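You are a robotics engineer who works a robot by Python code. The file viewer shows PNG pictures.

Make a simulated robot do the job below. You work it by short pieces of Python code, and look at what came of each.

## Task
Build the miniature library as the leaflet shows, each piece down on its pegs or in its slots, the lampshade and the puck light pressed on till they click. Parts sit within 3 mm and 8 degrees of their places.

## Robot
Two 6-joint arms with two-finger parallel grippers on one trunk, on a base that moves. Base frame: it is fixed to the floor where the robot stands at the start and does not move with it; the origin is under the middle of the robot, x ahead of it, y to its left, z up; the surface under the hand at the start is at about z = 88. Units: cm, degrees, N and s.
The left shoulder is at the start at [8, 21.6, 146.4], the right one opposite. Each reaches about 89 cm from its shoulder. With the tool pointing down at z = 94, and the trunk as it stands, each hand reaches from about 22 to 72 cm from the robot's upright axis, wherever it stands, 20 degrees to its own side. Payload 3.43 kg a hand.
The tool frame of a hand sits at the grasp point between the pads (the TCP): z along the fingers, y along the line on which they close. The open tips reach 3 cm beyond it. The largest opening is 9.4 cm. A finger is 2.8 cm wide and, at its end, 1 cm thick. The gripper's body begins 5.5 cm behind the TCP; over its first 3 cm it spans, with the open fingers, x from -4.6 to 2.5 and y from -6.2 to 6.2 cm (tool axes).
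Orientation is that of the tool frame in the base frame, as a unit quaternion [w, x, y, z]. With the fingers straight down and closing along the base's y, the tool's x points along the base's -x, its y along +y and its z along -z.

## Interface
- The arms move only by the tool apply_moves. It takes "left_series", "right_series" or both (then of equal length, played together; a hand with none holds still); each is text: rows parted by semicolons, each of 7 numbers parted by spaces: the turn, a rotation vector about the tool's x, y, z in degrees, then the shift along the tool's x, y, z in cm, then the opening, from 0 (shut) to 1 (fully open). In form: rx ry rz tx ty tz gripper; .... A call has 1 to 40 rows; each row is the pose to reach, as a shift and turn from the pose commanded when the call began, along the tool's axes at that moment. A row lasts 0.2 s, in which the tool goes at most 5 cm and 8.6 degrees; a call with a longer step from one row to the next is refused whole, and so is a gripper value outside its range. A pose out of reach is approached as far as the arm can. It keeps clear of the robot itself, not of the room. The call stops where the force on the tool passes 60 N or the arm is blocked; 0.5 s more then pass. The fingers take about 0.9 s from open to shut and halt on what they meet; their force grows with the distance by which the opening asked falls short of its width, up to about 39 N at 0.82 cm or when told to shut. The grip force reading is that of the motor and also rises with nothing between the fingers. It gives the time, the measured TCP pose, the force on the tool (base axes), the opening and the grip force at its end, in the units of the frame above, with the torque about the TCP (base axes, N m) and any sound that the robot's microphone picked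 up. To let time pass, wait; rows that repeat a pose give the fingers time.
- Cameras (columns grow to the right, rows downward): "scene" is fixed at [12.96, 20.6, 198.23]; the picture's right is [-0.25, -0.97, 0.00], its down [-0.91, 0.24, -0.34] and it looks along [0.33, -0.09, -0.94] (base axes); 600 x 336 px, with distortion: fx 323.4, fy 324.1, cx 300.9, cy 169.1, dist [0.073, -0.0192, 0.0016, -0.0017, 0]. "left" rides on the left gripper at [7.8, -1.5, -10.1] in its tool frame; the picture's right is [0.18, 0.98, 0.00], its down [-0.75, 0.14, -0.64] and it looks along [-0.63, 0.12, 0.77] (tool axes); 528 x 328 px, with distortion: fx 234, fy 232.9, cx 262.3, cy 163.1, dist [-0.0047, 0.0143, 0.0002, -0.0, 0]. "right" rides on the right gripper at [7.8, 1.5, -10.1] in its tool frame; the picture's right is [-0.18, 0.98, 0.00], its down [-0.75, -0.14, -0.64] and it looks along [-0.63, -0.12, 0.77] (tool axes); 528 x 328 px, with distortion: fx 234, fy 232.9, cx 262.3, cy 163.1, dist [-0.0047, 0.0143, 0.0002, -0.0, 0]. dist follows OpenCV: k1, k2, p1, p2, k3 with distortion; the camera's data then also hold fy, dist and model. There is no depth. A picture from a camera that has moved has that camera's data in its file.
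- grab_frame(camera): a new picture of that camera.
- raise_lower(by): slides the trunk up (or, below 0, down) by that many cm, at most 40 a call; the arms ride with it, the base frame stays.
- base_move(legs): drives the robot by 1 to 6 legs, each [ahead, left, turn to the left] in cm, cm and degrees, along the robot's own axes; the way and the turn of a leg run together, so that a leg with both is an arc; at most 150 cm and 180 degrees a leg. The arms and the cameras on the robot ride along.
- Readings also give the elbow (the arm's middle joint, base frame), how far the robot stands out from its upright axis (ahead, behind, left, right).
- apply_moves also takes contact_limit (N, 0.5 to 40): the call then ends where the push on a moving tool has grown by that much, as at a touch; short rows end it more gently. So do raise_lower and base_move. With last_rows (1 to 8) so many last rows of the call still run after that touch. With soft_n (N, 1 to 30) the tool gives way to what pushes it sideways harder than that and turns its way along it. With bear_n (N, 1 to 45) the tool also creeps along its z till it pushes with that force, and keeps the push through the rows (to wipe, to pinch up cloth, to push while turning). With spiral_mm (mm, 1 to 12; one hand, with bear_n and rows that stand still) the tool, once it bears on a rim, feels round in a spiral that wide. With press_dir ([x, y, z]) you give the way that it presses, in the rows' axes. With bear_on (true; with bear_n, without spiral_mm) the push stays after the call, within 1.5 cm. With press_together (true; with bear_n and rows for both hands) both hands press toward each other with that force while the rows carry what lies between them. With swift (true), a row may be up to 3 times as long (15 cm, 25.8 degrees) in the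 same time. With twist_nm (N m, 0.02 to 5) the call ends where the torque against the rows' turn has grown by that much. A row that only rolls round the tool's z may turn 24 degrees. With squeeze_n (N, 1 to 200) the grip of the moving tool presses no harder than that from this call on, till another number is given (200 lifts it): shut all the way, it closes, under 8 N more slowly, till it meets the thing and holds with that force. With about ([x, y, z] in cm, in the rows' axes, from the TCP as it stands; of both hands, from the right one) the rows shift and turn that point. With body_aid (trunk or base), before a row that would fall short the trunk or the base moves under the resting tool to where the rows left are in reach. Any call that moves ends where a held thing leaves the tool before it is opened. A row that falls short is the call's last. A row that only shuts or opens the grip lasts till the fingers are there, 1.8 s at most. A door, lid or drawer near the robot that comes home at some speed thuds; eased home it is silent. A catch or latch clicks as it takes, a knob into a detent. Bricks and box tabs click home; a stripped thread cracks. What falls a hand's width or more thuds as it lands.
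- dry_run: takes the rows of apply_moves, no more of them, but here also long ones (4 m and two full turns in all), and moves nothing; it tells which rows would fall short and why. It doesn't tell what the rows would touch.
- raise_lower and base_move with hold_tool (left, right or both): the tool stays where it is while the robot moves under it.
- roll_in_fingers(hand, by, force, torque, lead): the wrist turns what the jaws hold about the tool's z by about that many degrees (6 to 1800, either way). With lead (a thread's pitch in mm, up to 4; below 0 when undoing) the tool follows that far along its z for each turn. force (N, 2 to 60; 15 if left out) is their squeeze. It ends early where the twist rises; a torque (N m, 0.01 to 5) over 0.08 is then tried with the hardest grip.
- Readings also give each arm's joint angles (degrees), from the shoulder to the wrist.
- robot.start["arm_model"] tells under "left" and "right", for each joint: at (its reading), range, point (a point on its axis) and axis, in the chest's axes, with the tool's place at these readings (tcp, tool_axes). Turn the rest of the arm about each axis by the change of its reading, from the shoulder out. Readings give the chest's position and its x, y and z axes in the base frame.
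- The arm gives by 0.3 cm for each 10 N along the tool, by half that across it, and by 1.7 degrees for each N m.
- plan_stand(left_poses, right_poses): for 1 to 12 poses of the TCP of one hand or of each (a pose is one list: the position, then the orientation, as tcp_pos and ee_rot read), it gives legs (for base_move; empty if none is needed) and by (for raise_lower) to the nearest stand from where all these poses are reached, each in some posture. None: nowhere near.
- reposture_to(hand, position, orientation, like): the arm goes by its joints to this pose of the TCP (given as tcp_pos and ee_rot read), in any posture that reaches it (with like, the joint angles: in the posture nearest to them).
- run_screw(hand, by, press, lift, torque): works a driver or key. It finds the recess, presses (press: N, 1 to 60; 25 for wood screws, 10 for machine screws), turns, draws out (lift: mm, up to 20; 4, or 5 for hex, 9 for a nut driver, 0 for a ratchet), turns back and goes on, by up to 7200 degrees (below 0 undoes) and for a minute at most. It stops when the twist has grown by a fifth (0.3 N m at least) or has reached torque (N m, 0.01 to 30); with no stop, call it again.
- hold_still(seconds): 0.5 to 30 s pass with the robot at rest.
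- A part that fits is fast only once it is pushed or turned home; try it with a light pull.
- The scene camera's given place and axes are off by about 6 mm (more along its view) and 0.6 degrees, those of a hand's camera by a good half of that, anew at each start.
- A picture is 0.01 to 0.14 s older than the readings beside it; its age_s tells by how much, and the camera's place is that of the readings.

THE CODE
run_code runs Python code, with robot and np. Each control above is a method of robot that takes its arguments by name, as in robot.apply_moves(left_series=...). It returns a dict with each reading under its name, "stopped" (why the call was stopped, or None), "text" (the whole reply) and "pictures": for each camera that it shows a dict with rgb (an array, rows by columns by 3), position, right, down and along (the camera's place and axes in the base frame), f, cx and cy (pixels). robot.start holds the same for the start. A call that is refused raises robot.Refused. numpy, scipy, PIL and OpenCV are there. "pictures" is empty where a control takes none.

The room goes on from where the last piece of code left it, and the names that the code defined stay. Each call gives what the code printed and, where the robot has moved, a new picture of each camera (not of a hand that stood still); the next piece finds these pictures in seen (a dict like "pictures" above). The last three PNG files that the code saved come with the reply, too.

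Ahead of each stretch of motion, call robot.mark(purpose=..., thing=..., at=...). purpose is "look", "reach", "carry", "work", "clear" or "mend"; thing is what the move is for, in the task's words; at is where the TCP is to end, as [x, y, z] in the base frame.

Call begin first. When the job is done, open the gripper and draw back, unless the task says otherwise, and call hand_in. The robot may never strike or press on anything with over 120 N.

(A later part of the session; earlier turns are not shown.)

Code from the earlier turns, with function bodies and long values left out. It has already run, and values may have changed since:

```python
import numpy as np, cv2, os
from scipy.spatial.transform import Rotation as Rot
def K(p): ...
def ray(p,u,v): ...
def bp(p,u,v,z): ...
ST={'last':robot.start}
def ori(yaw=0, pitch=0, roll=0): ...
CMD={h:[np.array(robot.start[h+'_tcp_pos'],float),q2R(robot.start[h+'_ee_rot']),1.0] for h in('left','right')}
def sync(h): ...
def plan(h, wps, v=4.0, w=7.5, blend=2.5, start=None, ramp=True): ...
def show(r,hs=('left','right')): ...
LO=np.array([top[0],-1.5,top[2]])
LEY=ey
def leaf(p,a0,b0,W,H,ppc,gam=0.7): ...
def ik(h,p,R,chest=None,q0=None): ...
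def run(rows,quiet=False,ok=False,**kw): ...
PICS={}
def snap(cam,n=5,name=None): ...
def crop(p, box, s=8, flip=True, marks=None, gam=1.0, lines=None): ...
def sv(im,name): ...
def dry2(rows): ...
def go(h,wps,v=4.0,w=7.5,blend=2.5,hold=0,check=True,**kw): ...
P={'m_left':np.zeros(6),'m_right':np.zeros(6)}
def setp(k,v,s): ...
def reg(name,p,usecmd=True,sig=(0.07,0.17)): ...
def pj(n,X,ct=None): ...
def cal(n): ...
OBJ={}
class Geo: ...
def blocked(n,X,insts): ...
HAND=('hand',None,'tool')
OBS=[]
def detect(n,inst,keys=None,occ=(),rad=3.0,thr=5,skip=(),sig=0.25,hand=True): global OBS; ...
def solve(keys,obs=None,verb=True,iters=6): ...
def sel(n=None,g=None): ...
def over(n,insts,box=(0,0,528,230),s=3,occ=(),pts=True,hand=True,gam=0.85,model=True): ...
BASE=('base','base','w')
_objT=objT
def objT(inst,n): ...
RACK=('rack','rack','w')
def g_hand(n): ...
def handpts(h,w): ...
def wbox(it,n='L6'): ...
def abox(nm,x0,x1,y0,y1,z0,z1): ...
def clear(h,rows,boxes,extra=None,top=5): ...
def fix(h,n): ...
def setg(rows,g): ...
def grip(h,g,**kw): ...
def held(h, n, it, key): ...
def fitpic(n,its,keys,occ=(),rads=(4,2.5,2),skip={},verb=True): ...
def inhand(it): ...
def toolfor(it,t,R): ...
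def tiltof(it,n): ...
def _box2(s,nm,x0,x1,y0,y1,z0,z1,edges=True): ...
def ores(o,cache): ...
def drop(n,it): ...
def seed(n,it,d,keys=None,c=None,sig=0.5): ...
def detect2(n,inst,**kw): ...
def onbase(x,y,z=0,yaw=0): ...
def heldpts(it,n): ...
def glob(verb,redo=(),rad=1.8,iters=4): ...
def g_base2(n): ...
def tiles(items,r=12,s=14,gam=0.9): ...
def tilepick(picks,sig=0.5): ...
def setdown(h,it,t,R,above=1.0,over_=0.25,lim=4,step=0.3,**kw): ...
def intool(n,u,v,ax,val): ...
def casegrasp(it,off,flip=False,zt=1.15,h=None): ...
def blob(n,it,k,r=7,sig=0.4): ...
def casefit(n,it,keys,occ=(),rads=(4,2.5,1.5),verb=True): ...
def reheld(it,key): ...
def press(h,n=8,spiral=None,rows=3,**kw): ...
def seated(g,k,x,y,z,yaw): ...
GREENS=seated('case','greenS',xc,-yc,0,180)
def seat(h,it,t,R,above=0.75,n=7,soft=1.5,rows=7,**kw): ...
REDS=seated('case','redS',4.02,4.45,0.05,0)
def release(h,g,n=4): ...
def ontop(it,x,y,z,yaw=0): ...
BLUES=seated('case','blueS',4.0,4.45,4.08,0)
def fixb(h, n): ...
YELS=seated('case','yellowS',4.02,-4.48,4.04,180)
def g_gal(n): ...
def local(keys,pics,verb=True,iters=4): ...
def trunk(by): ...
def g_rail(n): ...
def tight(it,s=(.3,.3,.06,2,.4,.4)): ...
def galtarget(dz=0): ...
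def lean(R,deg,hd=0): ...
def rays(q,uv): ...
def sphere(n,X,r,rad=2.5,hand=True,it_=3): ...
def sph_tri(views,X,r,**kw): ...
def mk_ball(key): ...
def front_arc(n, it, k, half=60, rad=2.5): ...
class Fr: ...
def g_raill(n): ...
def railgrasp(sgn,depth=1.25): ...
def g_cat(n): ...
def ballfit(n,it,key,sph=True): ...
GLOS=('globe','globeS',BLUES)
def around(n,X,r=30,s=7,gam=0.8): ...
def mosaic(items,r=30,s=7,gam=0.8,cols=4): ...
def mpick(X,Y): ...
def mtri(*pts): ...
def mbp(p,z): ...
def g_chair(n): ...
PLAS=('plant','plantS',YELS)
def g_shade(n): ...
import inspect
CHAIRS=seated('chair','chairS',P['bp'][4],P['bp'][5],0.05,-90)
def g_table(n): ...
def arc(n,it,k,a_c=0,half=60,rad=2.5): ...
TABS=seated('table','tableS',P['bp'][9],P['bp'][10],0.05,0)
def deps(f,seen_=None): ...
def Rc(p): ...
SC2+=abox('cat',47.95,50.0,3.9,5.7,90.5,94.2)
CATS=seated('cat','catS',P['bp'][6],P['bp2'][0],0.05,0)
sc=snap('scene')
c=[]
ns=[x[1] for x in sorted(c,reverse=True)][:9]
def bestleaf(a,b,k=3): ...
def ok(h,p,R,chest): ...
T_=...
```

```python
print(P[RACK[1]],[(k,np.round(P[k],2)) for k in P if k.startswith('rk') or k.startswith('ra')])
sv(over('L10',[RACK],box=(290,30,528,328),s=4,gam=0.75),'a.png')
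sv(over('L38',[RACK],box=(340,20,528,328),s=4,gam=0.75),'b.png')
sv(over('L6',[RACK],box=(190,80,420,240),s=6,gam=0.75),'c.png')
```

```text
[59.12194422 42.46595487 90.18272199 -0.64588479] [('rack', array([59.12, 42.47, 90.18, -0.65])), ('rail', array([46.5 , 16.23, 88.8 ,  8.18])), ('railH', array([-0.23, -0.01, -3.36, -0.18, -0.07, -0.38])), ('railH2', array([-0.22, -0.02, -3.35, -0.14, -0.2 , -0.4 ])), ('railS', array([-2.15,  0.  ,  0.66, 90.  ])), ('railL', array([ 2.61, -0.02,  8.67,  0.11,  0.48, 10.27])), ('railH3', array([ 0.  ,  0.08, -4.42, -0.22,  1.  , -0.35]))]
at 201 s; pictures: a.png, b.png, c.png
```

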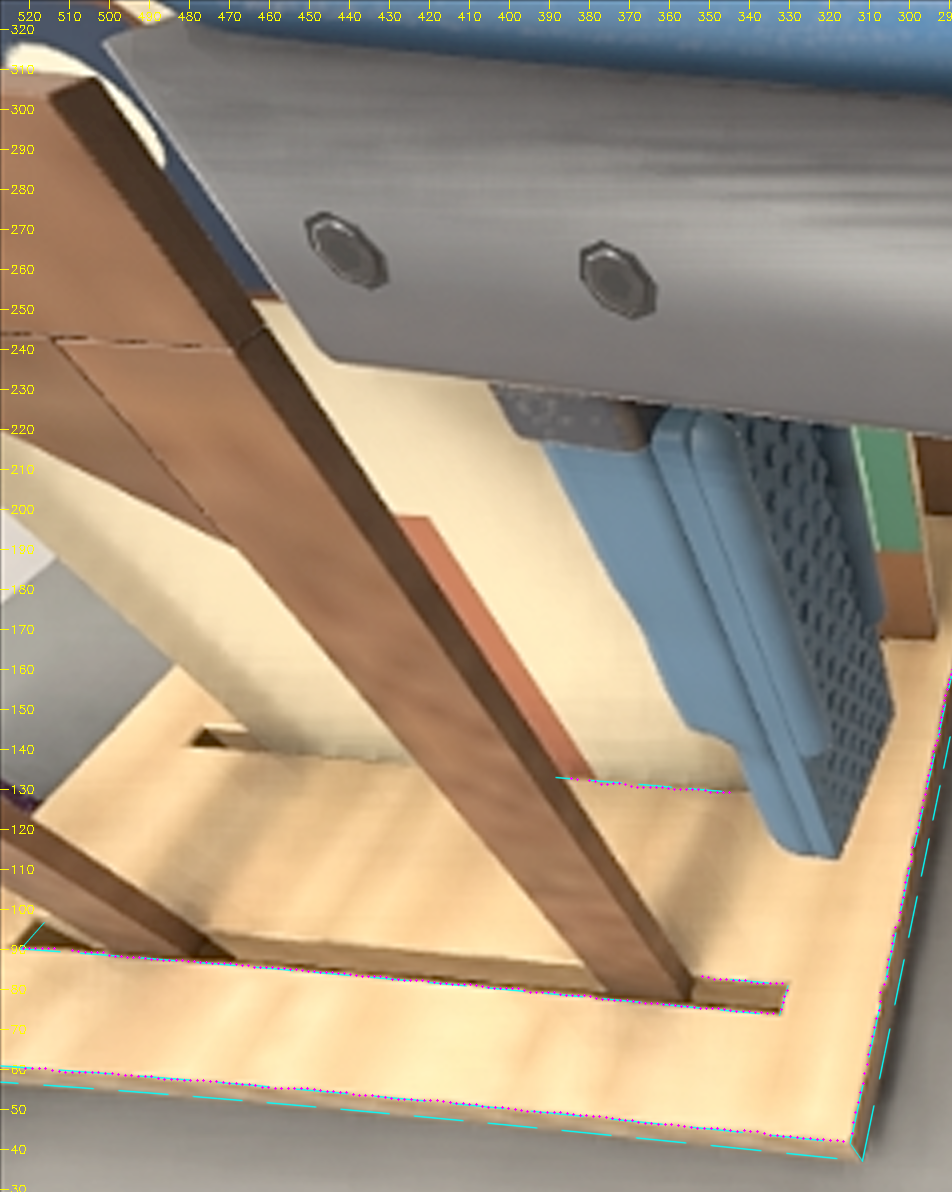

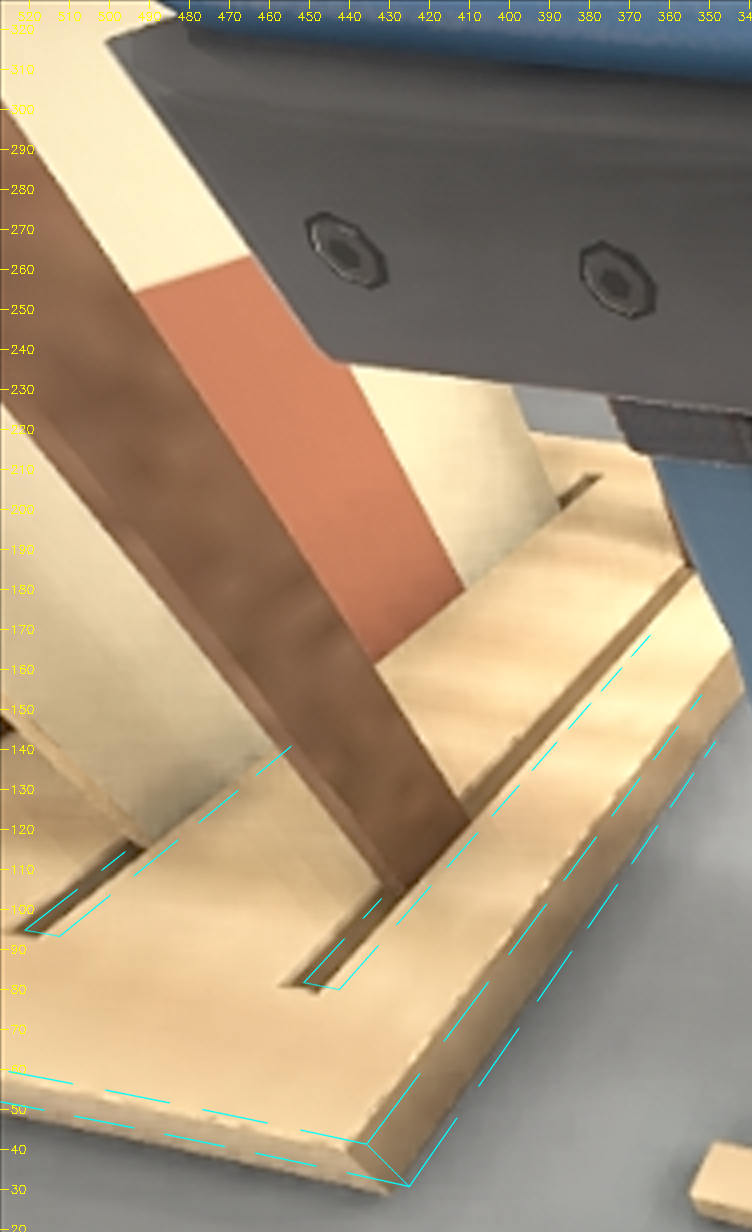

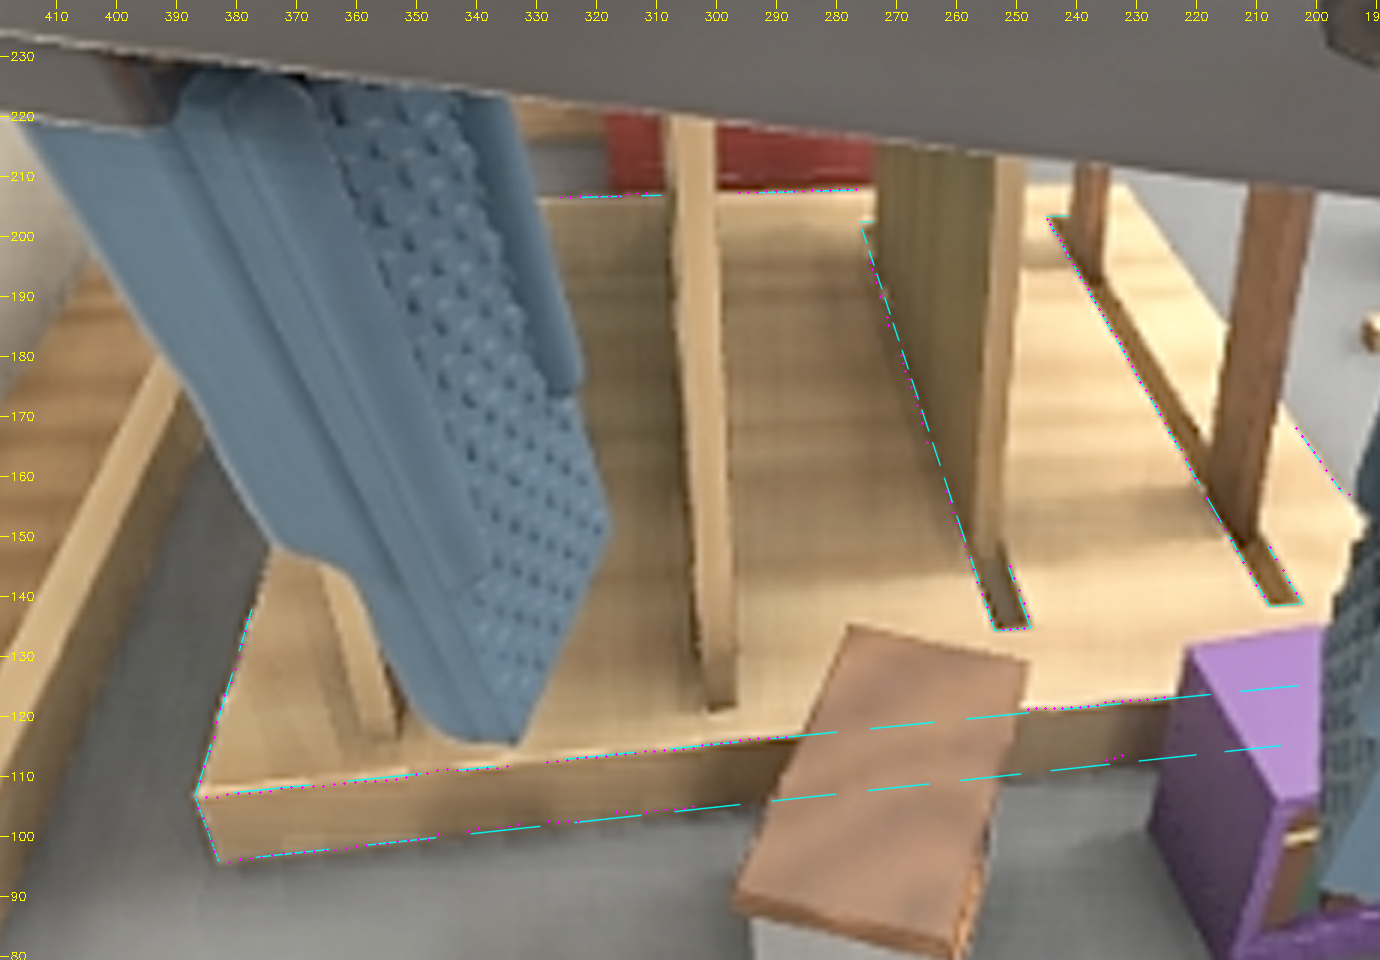

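```python
ims=[]
for n in ['L11','L15','L20','L24','L39','L44']:
    X=objT(RACK,None)[0]+objT(RACK,None)[1]@[-P['rd'][0],-P['rd'][1],0] if n!='L11' else objT(RACK,None)[0]+objT(RACK,None)[1]@[P['rd'][2],-7.5,0]
    u,v=pj(n,X)[0]; u=int(np.clip(u,50,478)); v=int(np.clip(v+15,50,278)); print(n,u,v,P['p_'+n].round(2))
    ims.append(over(n,[RACK],box=(u-50,v-50,u+50,v+50),s=5,gam=0.9))
sv(np.vstack([np.hstack(ims[:3]),np.hstack(ims[3:])]),'a.png'); print(P['rd'],P['p_L6'].round(2),P['p_L10'].round(2),P['p_L38'].round(2))
print(sorted({o['n'] for o in OBS if o['i'][0]=='rack'}))
```

```text
L11 397 50 [-0.   -0.01 -0.01  0.03 -0.11  0.11]
L15 478 50 [ 0.   -0.01 -0.02  0.12 -0.05 -0.1 ]
L20 414 197 [-0.02  0.01  0.05 -0.    0.15 -0.11]
L24 233 141 [ 0.05  0.04 -0.14 -0.28 -0.02 -0.43]
L39 478 74 [-0.07  0.01 -0.02 -0.03  0.01 -0.  ]
L44 478 132 [-0.05 -0.05  0.02 -0.18  0.23 -0.2 ]
[ 9.96107992 10.06213728  7.98458995  0.31534944  5.04653711] [ 0.07  0.02 -0.08 -0.18  0.28 -0.08] [ 0.1   0.07 -0.02 -0.09  0.09  0.03] [-0.03  0.06  0.04  0.02  0.02  0.01]
['L10', 'L11', 'L24', 'L25', 'L33', 'L34', 'L5', 'L6', 'L7']
at 201 s; pictures: a.png
```

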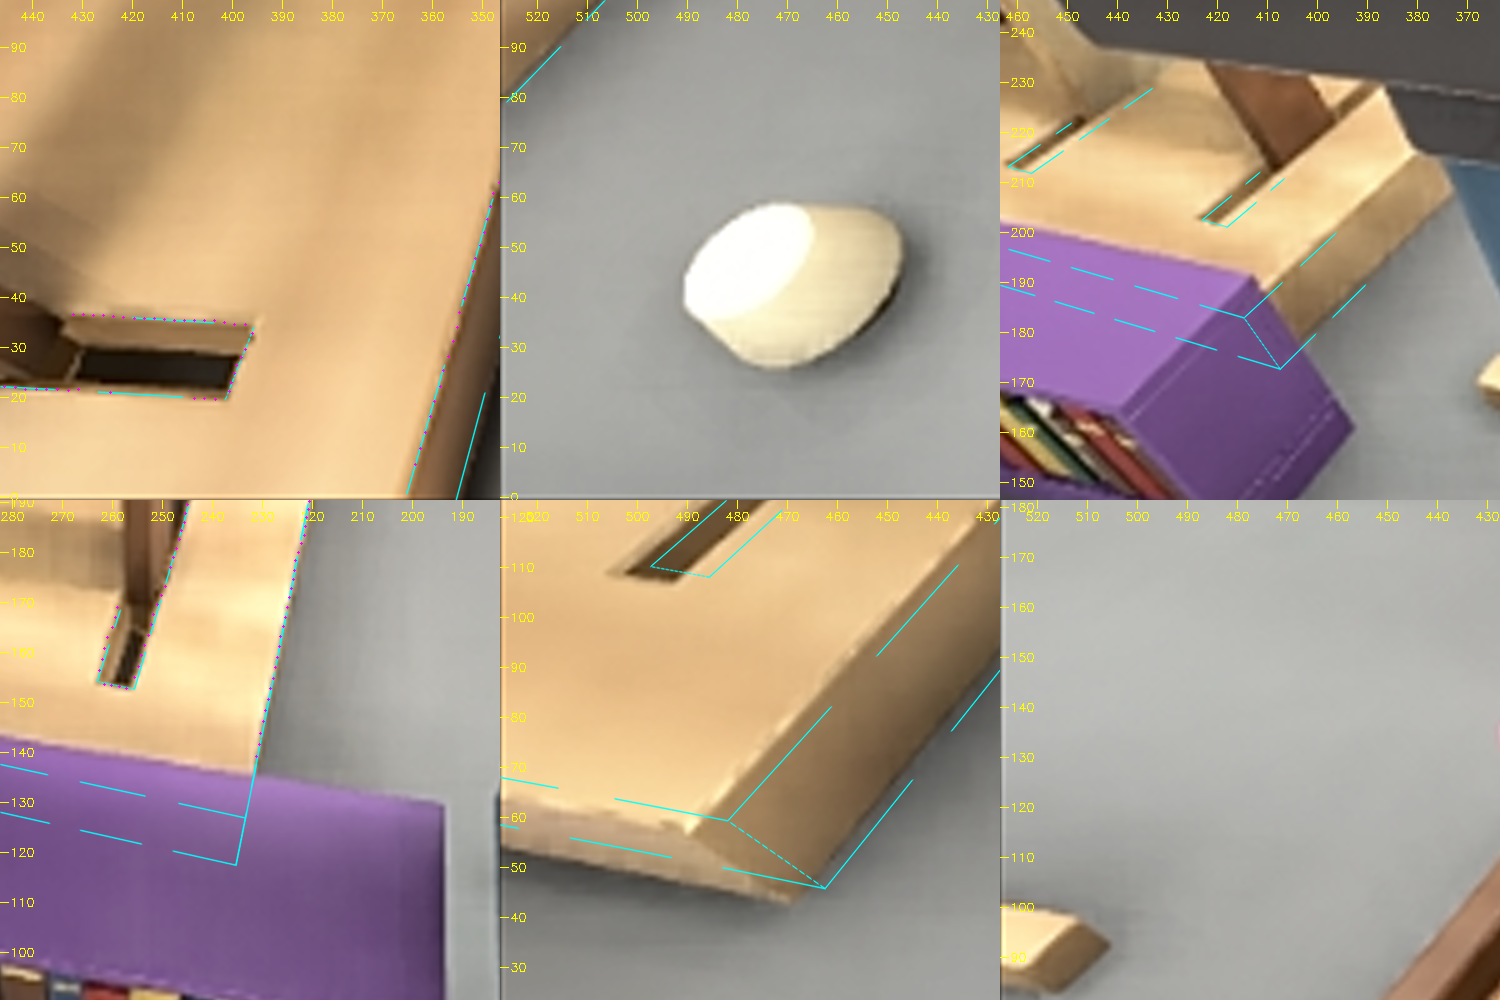

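```python
tr,Rr=objT(RACK,None); d_=P['rd'][4]
def onplane(q,u,v,yl):
    o=np.array(q['position']); d=ray(q,u,v); nrm=Rr[:,1]; s=((tr+Rr@[0,yl,0]-o)@nrm)/(d@nrm); X=o+s*d; return (Rr.T@(X-tr)).round(2)
q=cal('L10'); yl=-1.5*d_-0.25
print('arch top back',onplane(q,514.5,302.5,yl),'beam low',onplane(q,468,240,yl),onplane(q,514,242.5,yl),'foot',onplane(q,354.5,77,yl),onplane(q,376,78.5,yl),onplane(q,473,193,yl))
print([k for k in PICS if k[0]=='S'])
q=cal('S2') if 'S2' in PICS else None
for nm,yl,pts in [('B',1.5*d_,[(164.8,132),(171.5,188.5)]),('A',.5*d_,[(181.3,129),(189,184.5)]),('back',-.5*d_,[(196.3,135.3),(201.5,171)]),('arch',-1.5*d_,[(212.3,132),(218.8,167)])]:
    print(nm,[onplane(q,u,v,yl) for u,v in pts])
```

```text
arch top back [ 7.07 -7.82 16.72] beam low [ 7.   -7.82 14.95] [ 5.48 -7.82 14.92] foot [ 6.19 -7.82  0.12] [ 4.34 -7.82 -0.02] [ 5.25 -7.82 12.75]
[]
Traceback (most recent call last):
  File "code144", line 9, in <module>
    print(nm,[onplane(q,u,v,yl) for u,v in pts])
              ~~~~~~~^^^^^^^^^^
  File "code144", line 3, in onplane
    o=np.array(q['position']); d=ray(q,u,v); nrm=Rr[:,1]; s=((tr+Rr@[0,yl,0]-o)@nrm)/(d@nrm); X=o+s*d; return (Rr.T@(X-tr)).round(2)
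               ~^^^^^^^^^^^^
TypeError: 'NoneType' object is not subscriptable
at 201 s; pictures: none, as the robot has not moved
```

```python
sv(crop(sc,(20,0,200,130),7,False),'a.png'); sv(crop(sc,(440,0,600,90),8,False),'b.png')
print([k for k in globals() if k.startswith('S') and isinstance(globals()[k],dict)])
print(sc['position'],sc['along'])
for u,v in [(150,95),(166,241),(158,170)]: print(bp(sc,u,v,88.0))
```

```text
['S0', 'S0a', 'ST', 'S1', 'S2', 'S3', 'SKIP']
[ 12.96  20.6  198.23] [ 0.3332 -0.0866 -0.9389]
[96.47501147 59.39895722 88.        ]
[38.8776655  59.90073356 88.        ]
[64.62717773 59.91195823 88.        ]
at 201 s; pictures: a.png, b.png
```

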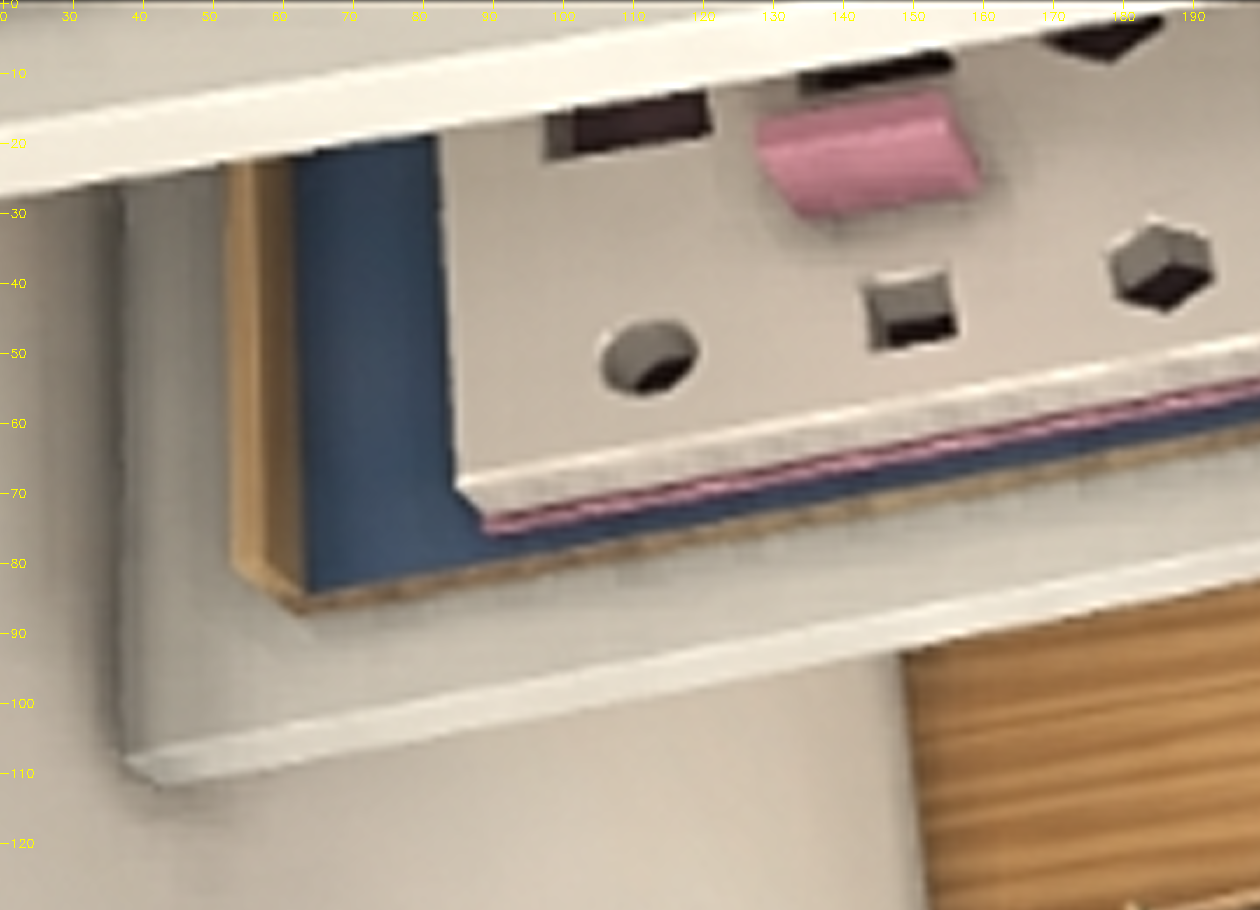

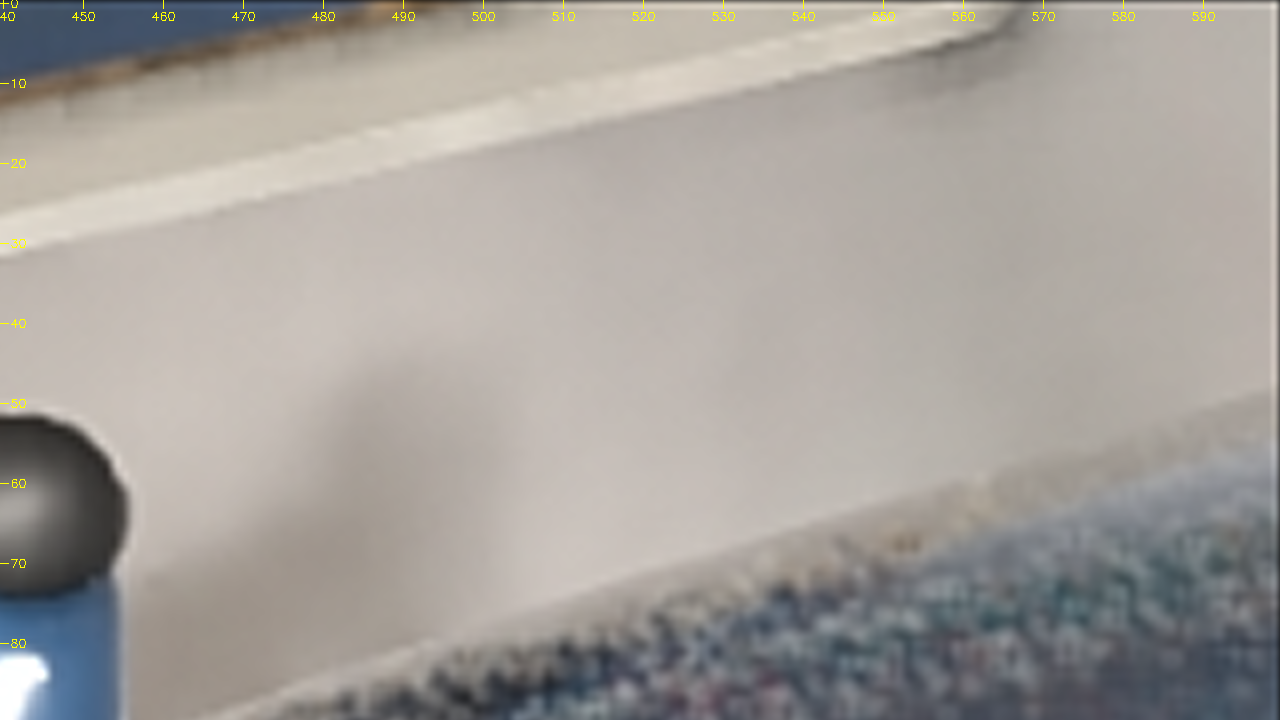

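```python
def ony(q,u,v,y):
    o=np.array(q['position'],float); d=ray(q,u,v); return (o+d*(y-o[1])/d[1]).round(1)
for y in (59,59.8,60.5): print(y,ony(sc,42.5,111.8,y),ony(sc,37.5,108.3,y))
for y in (-49,-50,-51): print(y,ony(sc,561,4,y),ony(sc,567,-0.5,y))
# joint fit: same x,z at both ends, given the niche's width
for nm,yl,pts in [('B',1.5*d_,[(164.8,132),(171.5,188.5)]),('A',.5*d_,[(181.3,129),(189,184.5)]),('back',-.5*d_,[(196.3,135.3),(201.5,171)]),('arch',-1.5*d_,[(212.3,132),(218.8,167)])]:
    print(nm,[onplane(sc,u,v,yl) for u,v in pts],[(Rr.T@(bp(sc,u,v,106.6)-tr)).round(2) for u,v in pts])
print([(Rr.T@(bp(sc,u,v,tr[2])-tr)).round(2) for u,v in [(231.3,140.5),(241.5,191.3),(218.8,191.3),(233.3,188),(225.8,147)]])
```

```text
59 [ 55.5  59.  143.3] [ 55.5  59.  144.5]
59.8 [ 56.4  59.8 142.2] [ 56.4  59.8 143.4]
60.5 [ 57.1  60.5 141.2] [ 57.2  60.5 142.4]
-49 [ 55.7 -49.  141.8] [ 55.4 -49.  143.2]
-50 [ 56.4 -50.  140.9] [ 56.  -50.  142.4]
-51 [ 57.  -51.  140.1] [ 56.6 -51.  141.6]
B [array([ 8.79,  7.57, 16.4 ]), array([-10.05,   7.57,  16.46])] [array([ 8.78,  7.56, 16.42]), array([-10.04,   7.58,  16.42])]
A [array([ 8.55,  2.52, 16.57]), array([-10.11,   2.52,  16.6 ])] [array([ 8.64,  2.56, 16.42]), array([-10.04,   2.57,  16.42])]
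back [array([ 3.13, -2.52, 20.43]), array([-8.63, -2.52, 20.86])] [array([ 5.38, -1.61, 16.42]), array([-6.73, -1.51, 16.42])]
arch [array([ 2.07, -7.57, 22.28]), array([-8.94, -7.57, 21.67])] [array([ 5.35, -6.56, 16.42]), array([-6.7 , -6.67, 16.42])]
[array([ 9.48, -9.88, -0.  ]), array([-10.43, -10.02,   0.  ]), array([-8.53, -2.47,  0.  ]), array([-8.57, -7.49,  0.  ]), array([ 7.4 , -7.51,  0.  ])]
at 201 s; pictures: none, as the robot has not moved
```

```python
SC2=[b for b in SC2 if b[0] not in('shelf',)]+abox('shelf',55.5,100,-60,60,140,200)+abox('lamp',51,53.2,0.05,2.3,93,95.6)
fixb('left','L44')
p0,R0_,_=CMD['left']
robot.mark(purpose='clear',thing='lampshade',at=[float(x) for x in p0+[-0.6,0,6]])
r=grip('left',0.36)
assert r['left_gripper_width']>3.2
sync('left'); p0=CMD['left'][0]
r=go('left',[(p0+[-0.4,0,3.5],R0_,0.36),(p0+[0.6,1.5,7.5],ori(0,12),0.3)],v=3,blend=1.5)
reg('L45',snap('left'),False)
fitpic('L45',[BASE],['p_L45'],occ=[CATS,TABS,CHAIRS,GREENS,YELS,REDS,BLUES])
SHS=seated('shade','shadeS',P['tableS'][0],P['tableS'][1],2.66,0)
sv(over('L45',[TABS,SHS,CATS,CHAIRS,GLOS,PLAS],box=(130,0,430,200),s=5,gam=0.8),'a.png')
```

```text
fix [-0.08  0.03 -0.04] [-0.18  0.27 -0.16]
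left tcp [52.25  1.08 96.34] z [ 0.122 -0.009 -0.993] yaw -1.4 F [0.4, -0.3, 0.4] T [-0.01, 0.02, 0.04] w 3.46 gf 0.1 J [-32.7, 3.2, 0.0, 97.5, -3.3, -94.4, 30.5]
t 202.4 chest [10.04, -0.11, 150.38] stopped: None ["left joints allow a turn about the tool's z of: [200.0, -140.0]"]
left tcp [ 52.67   2.59 103.42] z [ 0.211  0.008 -0.977] yaw 0.3 F [-0.2, 0.8, 0.2] T [-0.01, -0.02, -0.01] w 3.2 gf 0.0 J [-32.2, 2.6, 0.0, 110.5, -6.8, -103.0, 30.0]
t 204.0 chest [10.02, -0.11, 150.38] stopped: None ["left joints allow a turn about the tool's z of: [200.0, -140.0]"]
rms 0.42 med 0.32 n 267
  p_L45 [0.04, -0.02, -0.04, -0.03, -0.14, 0.03] +- [0.02, 0.03, 0.02, 0.12, 0.08, 0.06]
at 204 s; pictures: scene, left, a.png
```

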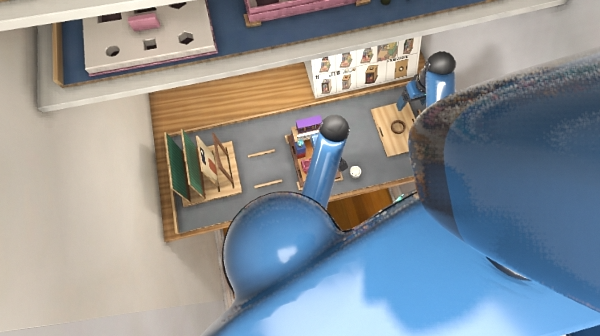

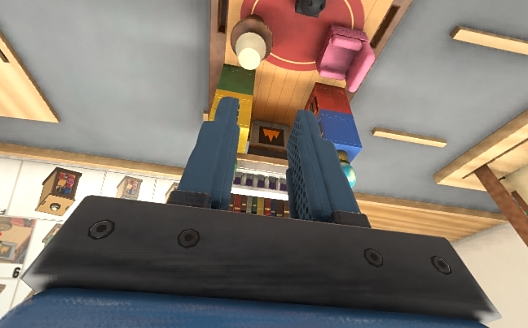

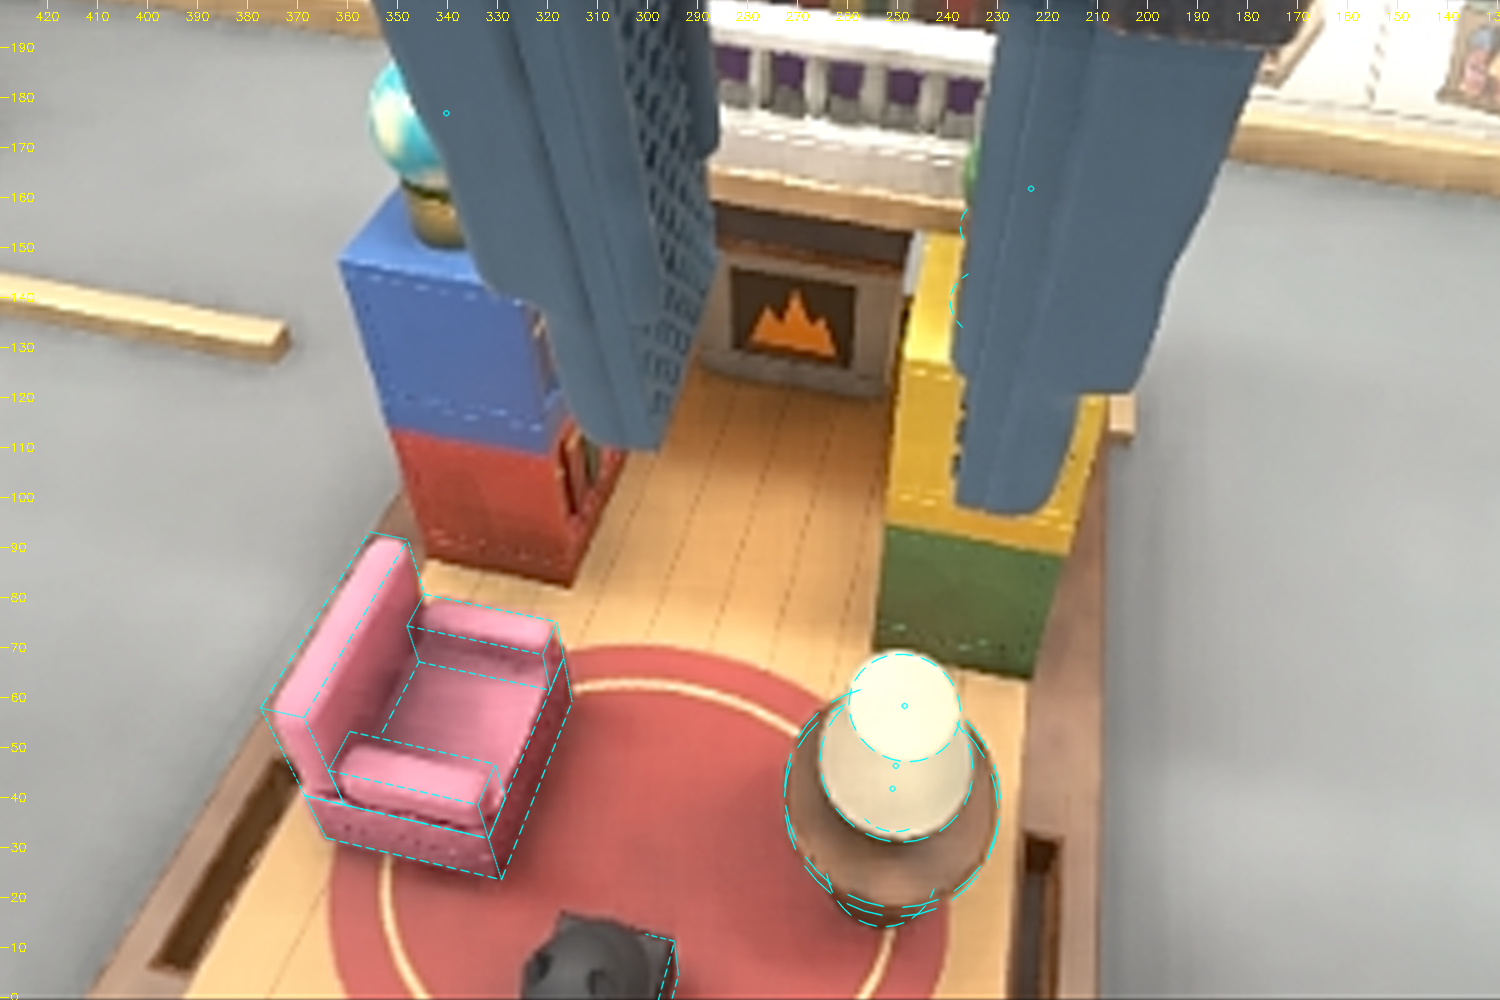

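```python
robot.mark(purpose='reach',thing='back wall',at=[42.7,2.6,103.4])
r=robot.base_move(legs=[[-10,0,0]]); ST['last']=r; show(r,['left','right']); sync('left'); sync('right')
print(r['robot x, y, heading'] if 'robot x, y, heading' in r else r['text'][-400:])
reg('L46',snap('left'),False); reg('R37',snap('right'),False)
```

```text
left tcp [ 42.54   2.57 103.58] z [ 0.213  0.01  -0.977] yaw 0.2 F [-0.1, 0.0, 0.0] T [0.0, -0.01, 0.0] w 2.77 gf 0.0 J [-32.4, 2.6, 0.0, 110.6, -7.1, -103.2, 30.0]
right tcp [ 52.11 -31.85 101.78] z [ 0.086 -0.002 -0.996] yaw 0.5 F [-0.6, -0.8, 0.2] T [-0.01, -0.02, 0.0] w 7.6 gf 0.1 J [14.0, 13.7, 0.0, 93.9, 1.2, -103.0, -13.8]
t 206.4 chest [-0.22, -0.08, 150.42] stopped: None []
[0.16, 0.02, 0.2]
at 206 s; pictures: scene, right, left
```

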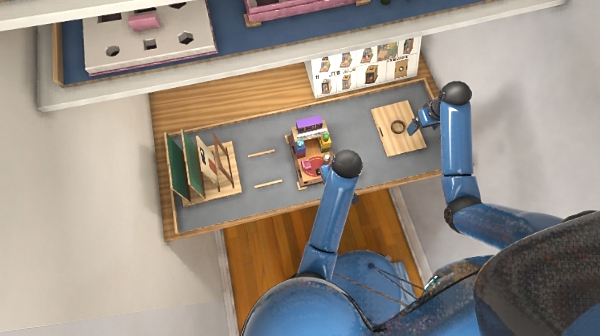

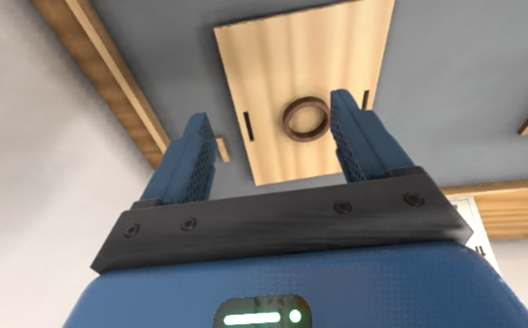

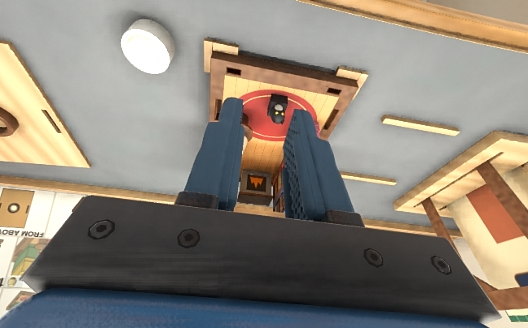

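```python
OCCB=[CATS,TABS,SHS,CHAIRS,GREENS,YELS,REDS,BLUES]
fitpic('L46',[BASE],['p_L46'],occ=OCCB)
sv(over('L46',[RACK,BASE],box=(300,50,528,328),s=4,gam=0.8,occ=OCCB),'a.png')
sv(over('L45',[RACK],box=(400,90,528,300),s=5,gam=0.8),'b.png')
```

```text
rms 0.34 med 0.28 n 365
  p_L46 [-0.05, -0.02, -0.08, -0.15, -0.58, 0.06] +- [0.02, 0.04, 0.03, 0.12, 0.09, 0.08]
at 206 s; pictures: a.png, b.png
```

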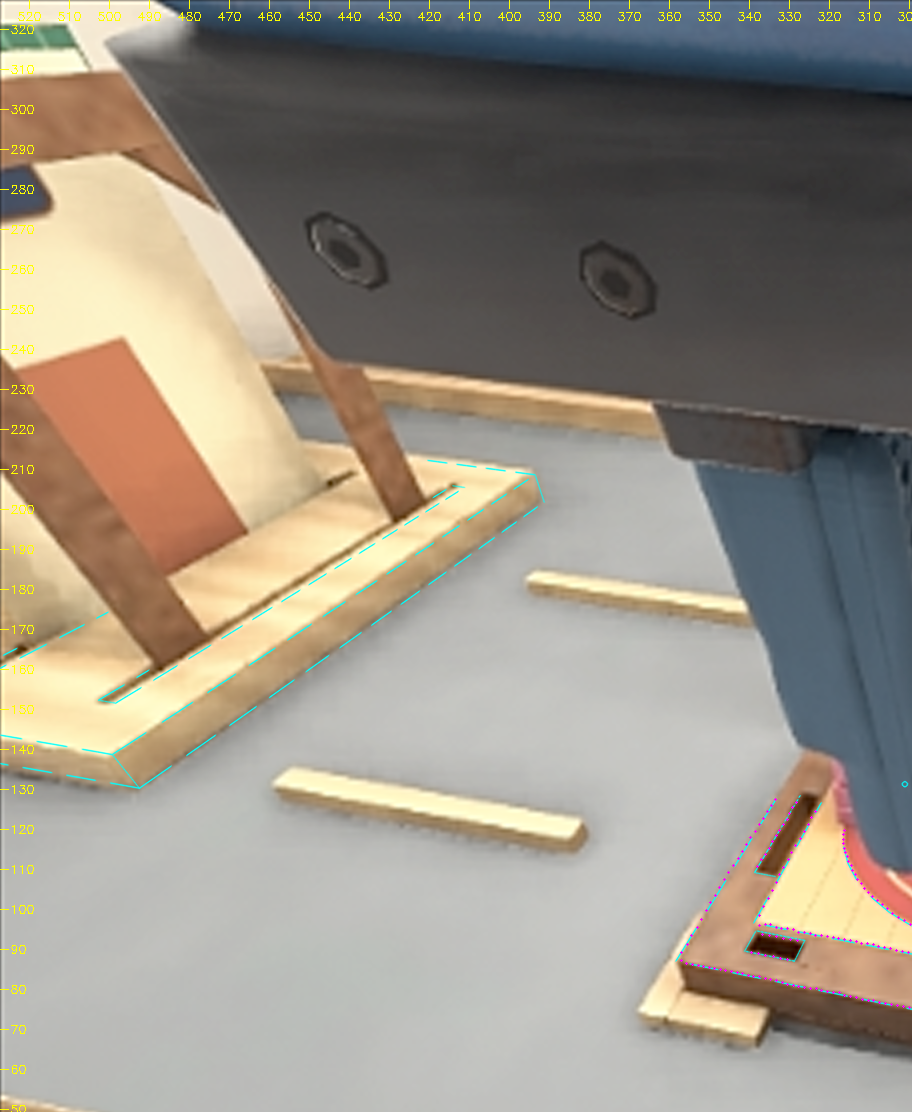

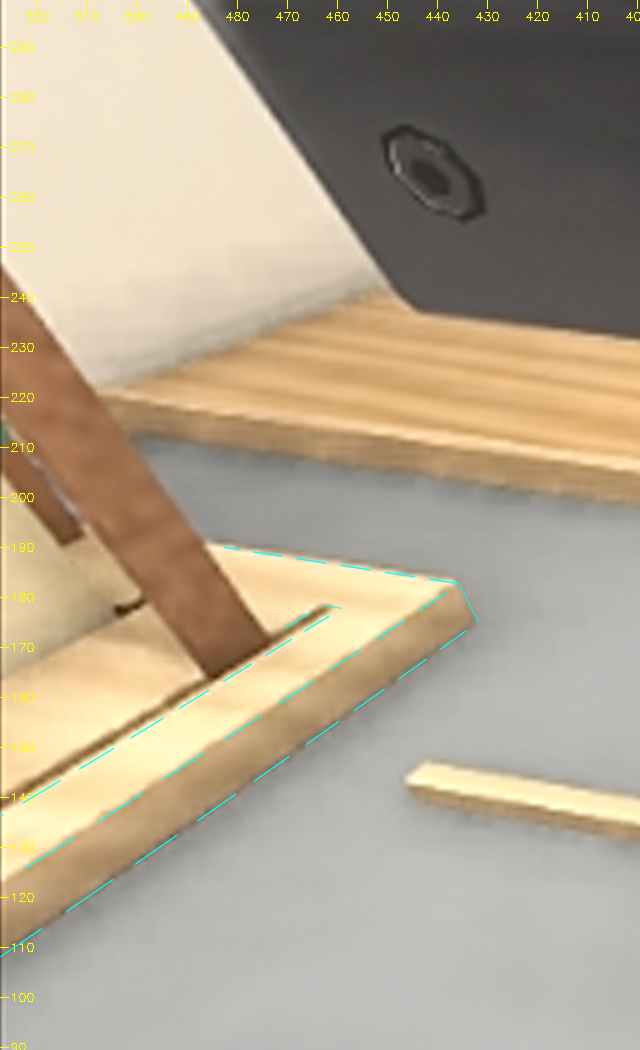

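```python
for n in ['L46','L45','L38','L39','L20']:
    for rad in ((6,3) if n in('L38','L39') else (3,)):
        detect(n,RACK,rad=rad,occ=[('purple','purp','w')] if False else ())
drop('L20',RACK)
ns=sorted({o['n'] for o in OBS if o['i'][0]=='rack'})
solve(['rack','rd']+['p_'+n for n in ns],sel(ns),iters=4)
for n in ['L46','L45','L38','L39']: detect(n,RACK,rad=2)
solve(['rack','rd']+['p_'+n for n in ns],sel(ns),iters=4)
sv(np.hstack([over('L38',[RACK],box=(380,20,528,220),s=4,gam=0.8),over('L6',[RACK],box=(190,80,390,280),s=4,gam=0.8)]),'a.png')
```

```text
rms 0.33 med 0.19 n 6131
  rack [59.11, 42.46, 90.23, -0.73] +- [0.01, 0.01, 0.01, 0.03]
  rd [9.99, 10.04, 8.01, 0.31, 5.03] +- [0.01, 0.01, 0.01, 0.0, 0.0]
  p_L10 [0.1, 0.08, -0.03, -0.08, 0.14, -0.05] +- [0.02, 0.01, 0.03, 0.09, 0.1, 0.05]
  p_L11 [-0.01, -0.0, -0.01, 0.02, -0.08, 0.03] +- [0.02, 0.02, 0.03, 0.14, 0.14, 0.08]
  p_L24 [0.05, 0.04, -0.14, -0.17, -0.02, -0.31] +- [0.01, 0.01, 0.01, 0.05, 0.11, 0.05]
  p_L25 [-0.02, -0.05, 0.05, -0.11, 0.01, -0.18] +- [0.02, 0.01, 0.03, 0.07, 0.15, 0.07]
  p_L33 [0.1, 0.07, 0.04, -0.03, 0.08, -0.22] +- [0.02, 0.02, 0.03, 0.08, 0.13, 0.06]
  p_L34 [0.01, 0.02, 0.01, 0.04, 0.03, 0.02] +- [0.05, 0.05, 0.04, 0.11, 0.15, 0.12]
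  p_L38 [0.09, 0.05, -0.12, 0.12, 0.14, -0.05] +- [0.02, 0.01, 0.02, 0.08, 0.11, 0.07]
  p_L39 [-0.02, 0.01, -0.07, -0.16, 0.46, 0.22] +- [0.02, 0.01, 0.02, 0.07, 0.11, 0.09]
  p_L45 [0.04, -0.02, -0.04, -0.04, -0.13, 0.02] +- [0.02, 0.01, 0.01, 0.04, 0.07, 0.03]
  p_L46 [0.01, -0.02, -0.05, -0.09, -0.28, -0.03] +- [0.02, 0.01, 0.02, 0.04, 0.07, 0.03]
  p_L5 [0.0, -0.04, 0.07, -0.17, 0.19, -0.11] +- [0.01, 0.01, 0.01, 0.03, 0.07, 0.02]
  p_L6 [0.06, 0.02, -0.08, -0.16, 0.21, -0.07] +- [0.01, 0.0, 0.01, 0.02, 0.04, 0.02]
  p_L7 [0.02, -0.03, 0.02, 0.13, 0.01, -0.07] +- [0.01, 0.01, 0.01, 0.05, 0.08, 0.04]
rms 0.33 med 0.19 n 6252
  rack [59.11, 42.46, 90.23, -0.77] +- [0.01, 0.01, 0.01, 0.03]
  rd [9.99, 10.04, 8.02, 0.31, 5.03] +- [0.01, 0.01, 0.01, 0.0, 0.0]
  p_L10 [0.1, 0.08, -0.02, -0.1, 0.14, -0.06] +- [0.02, 0.01, 0.03, 0.09, 0.1, 0.05]
  p_L11 [-0.01, -0.01, -0.02, 0.02, -0.07, -0.01] +- [0.02, 0.02, 0.03, 0.14, 0.14, 0.08]
  p_L24 [0.05, 0.04, -0.15, -0.15, 0.01, -0.3] +- [0.01, 0.01, 0.01, 0.05, 0.11, 0.05]
  p_L25 [-0.02, -0.05, 0.05, -0.1, 0.02, -0.2] +- [0.02, 0.01, 0.03, 0.07, 0.15, 0.07]
  p_L33 [0.09, 0.07, 0.04, -0.01, 0.09, -0.24] +- [0.02, 0.02, 0.03, 0.08, 0.13, 0.06]
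  p_L34 [0.0, 0.02, 0.01, 0.05, 0.03, -0.0] +- [0.05, 0.05, 0.04, 0.11, 0.15, 0.12]
  p_L38 [0.11, 0.04, -0.15, 0.23, 0.08, 0.08] +- [0.02, 0.01, 0.02, 0.08, 0.11, 0.06]
  p_L39 [-0.02, 0.01, -0.08, -0.1, 0.28, 0.33] +- [0.02, 0.01, 0.02, 0.07, 0.12, 0.08]
  p_L45 [0.04, -0.02, -0.04, -0.03, -0.13, 0.02] +- [0.02, 0.01, 0.01, 0.04, 0.07, 0.03]
  p_L46 [0.03, -0.03, -0.04, -0.08, -0.18, -0.02] +- [0.02, 0.01, 0.02, 0.04, 0.06, 0.03]
  p_L5 [-0.0, -0.04, 0.07, -0.17, 0.19, -0.11] +- [0.01, 0.01, 0.01, 0.03, 0.07, 0.02]
  p_L6 [0.05, 0.02, -0.08, -0.16, 0.2, -0.07] +- [0.01, 0.0, 0.01, 0.02, 0.04, 0.02]
  p_L7 [0.02, -0.03, 0.02, 0.13, -0.01, -0.07] +- [0.01, 0.01, 0.01, 0.05, 0.08, 0.04]
at 206 s; pictures: a.png
```

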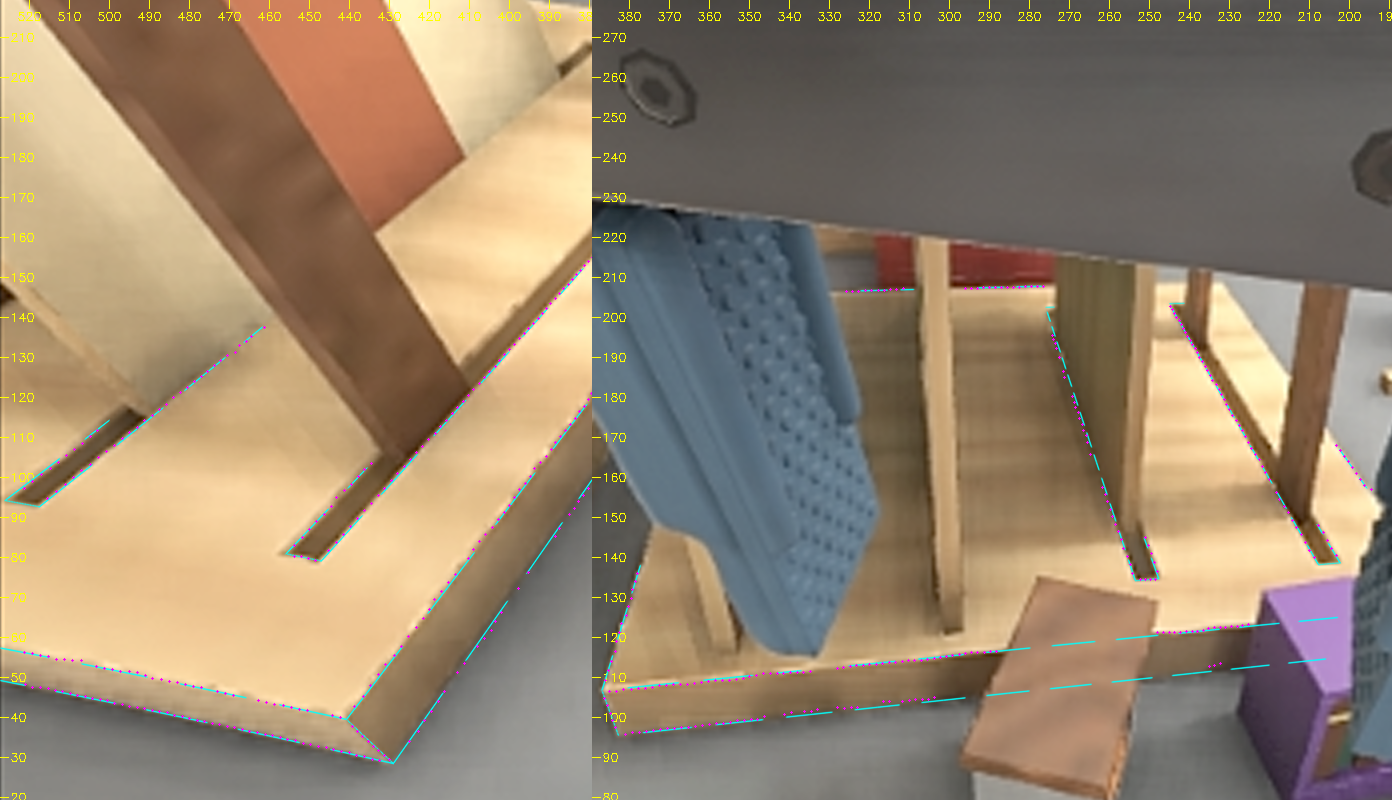

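```python
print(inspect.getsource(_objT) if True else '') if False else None
def g_back(n):
    g=Geo();a,H,T=P['wd'][[0,1,2]];D=P['wd'][3]; g.box('b',-a,a,-T,T,0,H); g.box('t',-P['wd'][4],P['wd'][4],-T,T,-D,0); return g
def g_arch(n):
    g=Geo();a,H,T,D=P['ad'][[0,1,2,3]]; pw,bh,t0,t1=P['ad'][4:8]
    g.box('p',-a,-a+pw,-T,T,0,H-bh); g.box('q',a-pw,a,-T,T,0,H-bh); g.box('b',-a,a,-T,T,H-bh,H); g.box('s',-t1,-t0,-T,T,-D,0); g.box('t',t0,t1,-T,T,-D,0); return g
def g_side(n):
    g=Geo();a,H,T,D,u,uh,x1,x2,tl=P['sdw']; g.box('b',-a,a,-T,T,0,H); g.box('u',-u,u,-T,T,H,H+uh); g.box('s',x1-tl,x1+tl,-T,T,-D,0); g.box('t',x2-tl,x2+tl,-T,T,-D,0); return g
OBJ['back']=g_back;OBJ['arch']=g_arch;OBJ['side']=g_side
setp('wd',[6.05,16.45,.25,1.2,3.0],[.15,.3,.03,.3,.1]); setp('ad',[6.05,16.45,.25,1.2,1.7,1.9,4.5,5.7],[.15,.3,.03,.3,.2,.3,.1,.1]); setp('sdw',[9.38,16.45,.25,1.2,2.0,.7,-5.5,4.0,1.5],[.2,.3,.03,.3,.3,.3,.1,.1,.1])
d_=P['rd'][4]
def inrack(g,k,y,lean): setp(k,[-0.1,y,0,0,lean,0],[.3,.06,.01 if g=='side' else .2,.4,2,.15]); return (g,k,RACK)
ARCH=inrack('arch','archP',-1.5*d_,-3.3); BACK=inrack('back','backP',-.5*d_,-3.3); WA=inrack('side','waP',.5*d_,0); WB=inrack('side','wbP',1.5*d_,0)
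print(tiltof(ARCH,None))
PAN=[ARCH,BACK,WA,WB]
tb,Rb_=objT(BACK,None); top=tb+Rb_@[0,0,16.45]; print(top)
Rh=Rot.from_matrix(Rb_)*ori(0,15); hov=top+Rb_@[-1.6,0,4.9]
wps=[(np.array([49,20,109.5]),ori(0,24),0.3),(np.array([53.5,31,111.6]),ori(0,20,-2),0.3),(hov,Rh,0.3)]
rows=plan('left',wps); print(len(rows),dry2({'left':rows}),hov)
clear('left',rows,SC2+sum([wbox(x) for x in PAN],[]),top=6)
```

```text
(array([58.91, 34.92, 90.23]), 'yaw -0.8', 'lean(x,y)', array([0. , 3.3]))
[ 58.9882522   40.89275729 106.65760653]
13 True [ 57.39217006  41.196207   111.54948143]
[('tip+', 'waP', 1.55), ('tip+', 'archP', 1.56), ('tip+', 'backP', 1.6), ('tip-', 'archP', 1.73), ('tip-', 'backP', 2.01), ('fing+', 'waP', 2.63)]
at 206 s; pictures: scene
```

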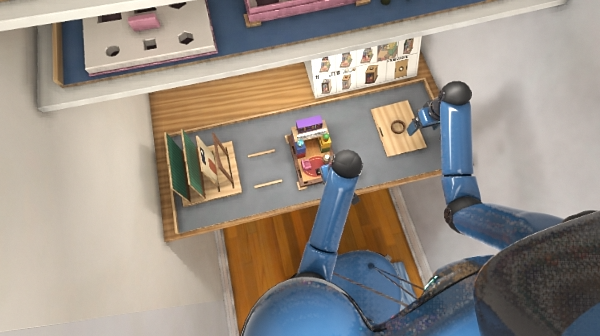

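```python
fix('left','L46')
rows=plan('left',wps,v=3.5)
robot.mark(purpose='reach',thing='back wall',at=[float(x) for x in hov])
r=run({'left':rows})
reg('L47',snap('left'),False)
sv(over('L47',[RACK]+PAN,box=(100,0,450,230),s=4,gam=0.9),'a.png')
sv(crop(PICS['L47'],(100,0,450,230),4,True),'b.png')
```

```text
fix [ 0.05  0.04 -0.07] [-0.03 -0.1  -0.02]
left tcp [ 57.59  40.98 111.51] z [ 0.252 -0.056 -0.966] yaw -0.6 F [-0.3, -0.1, -0.1] T [0.0, 0.02, 0.01] w 2.77 gf 0.1 J [24.9, 26.0, 0.0, 92.4, 9.5, -106.2, -21.7]
t 209.9 chest [0.2, 0.04, 150.38] stopped: None ["left joints allow a turn about the tool's z of: [150.0, -190.0]"]
at 210 s; pictures: scene, left, a.png, b.png
```

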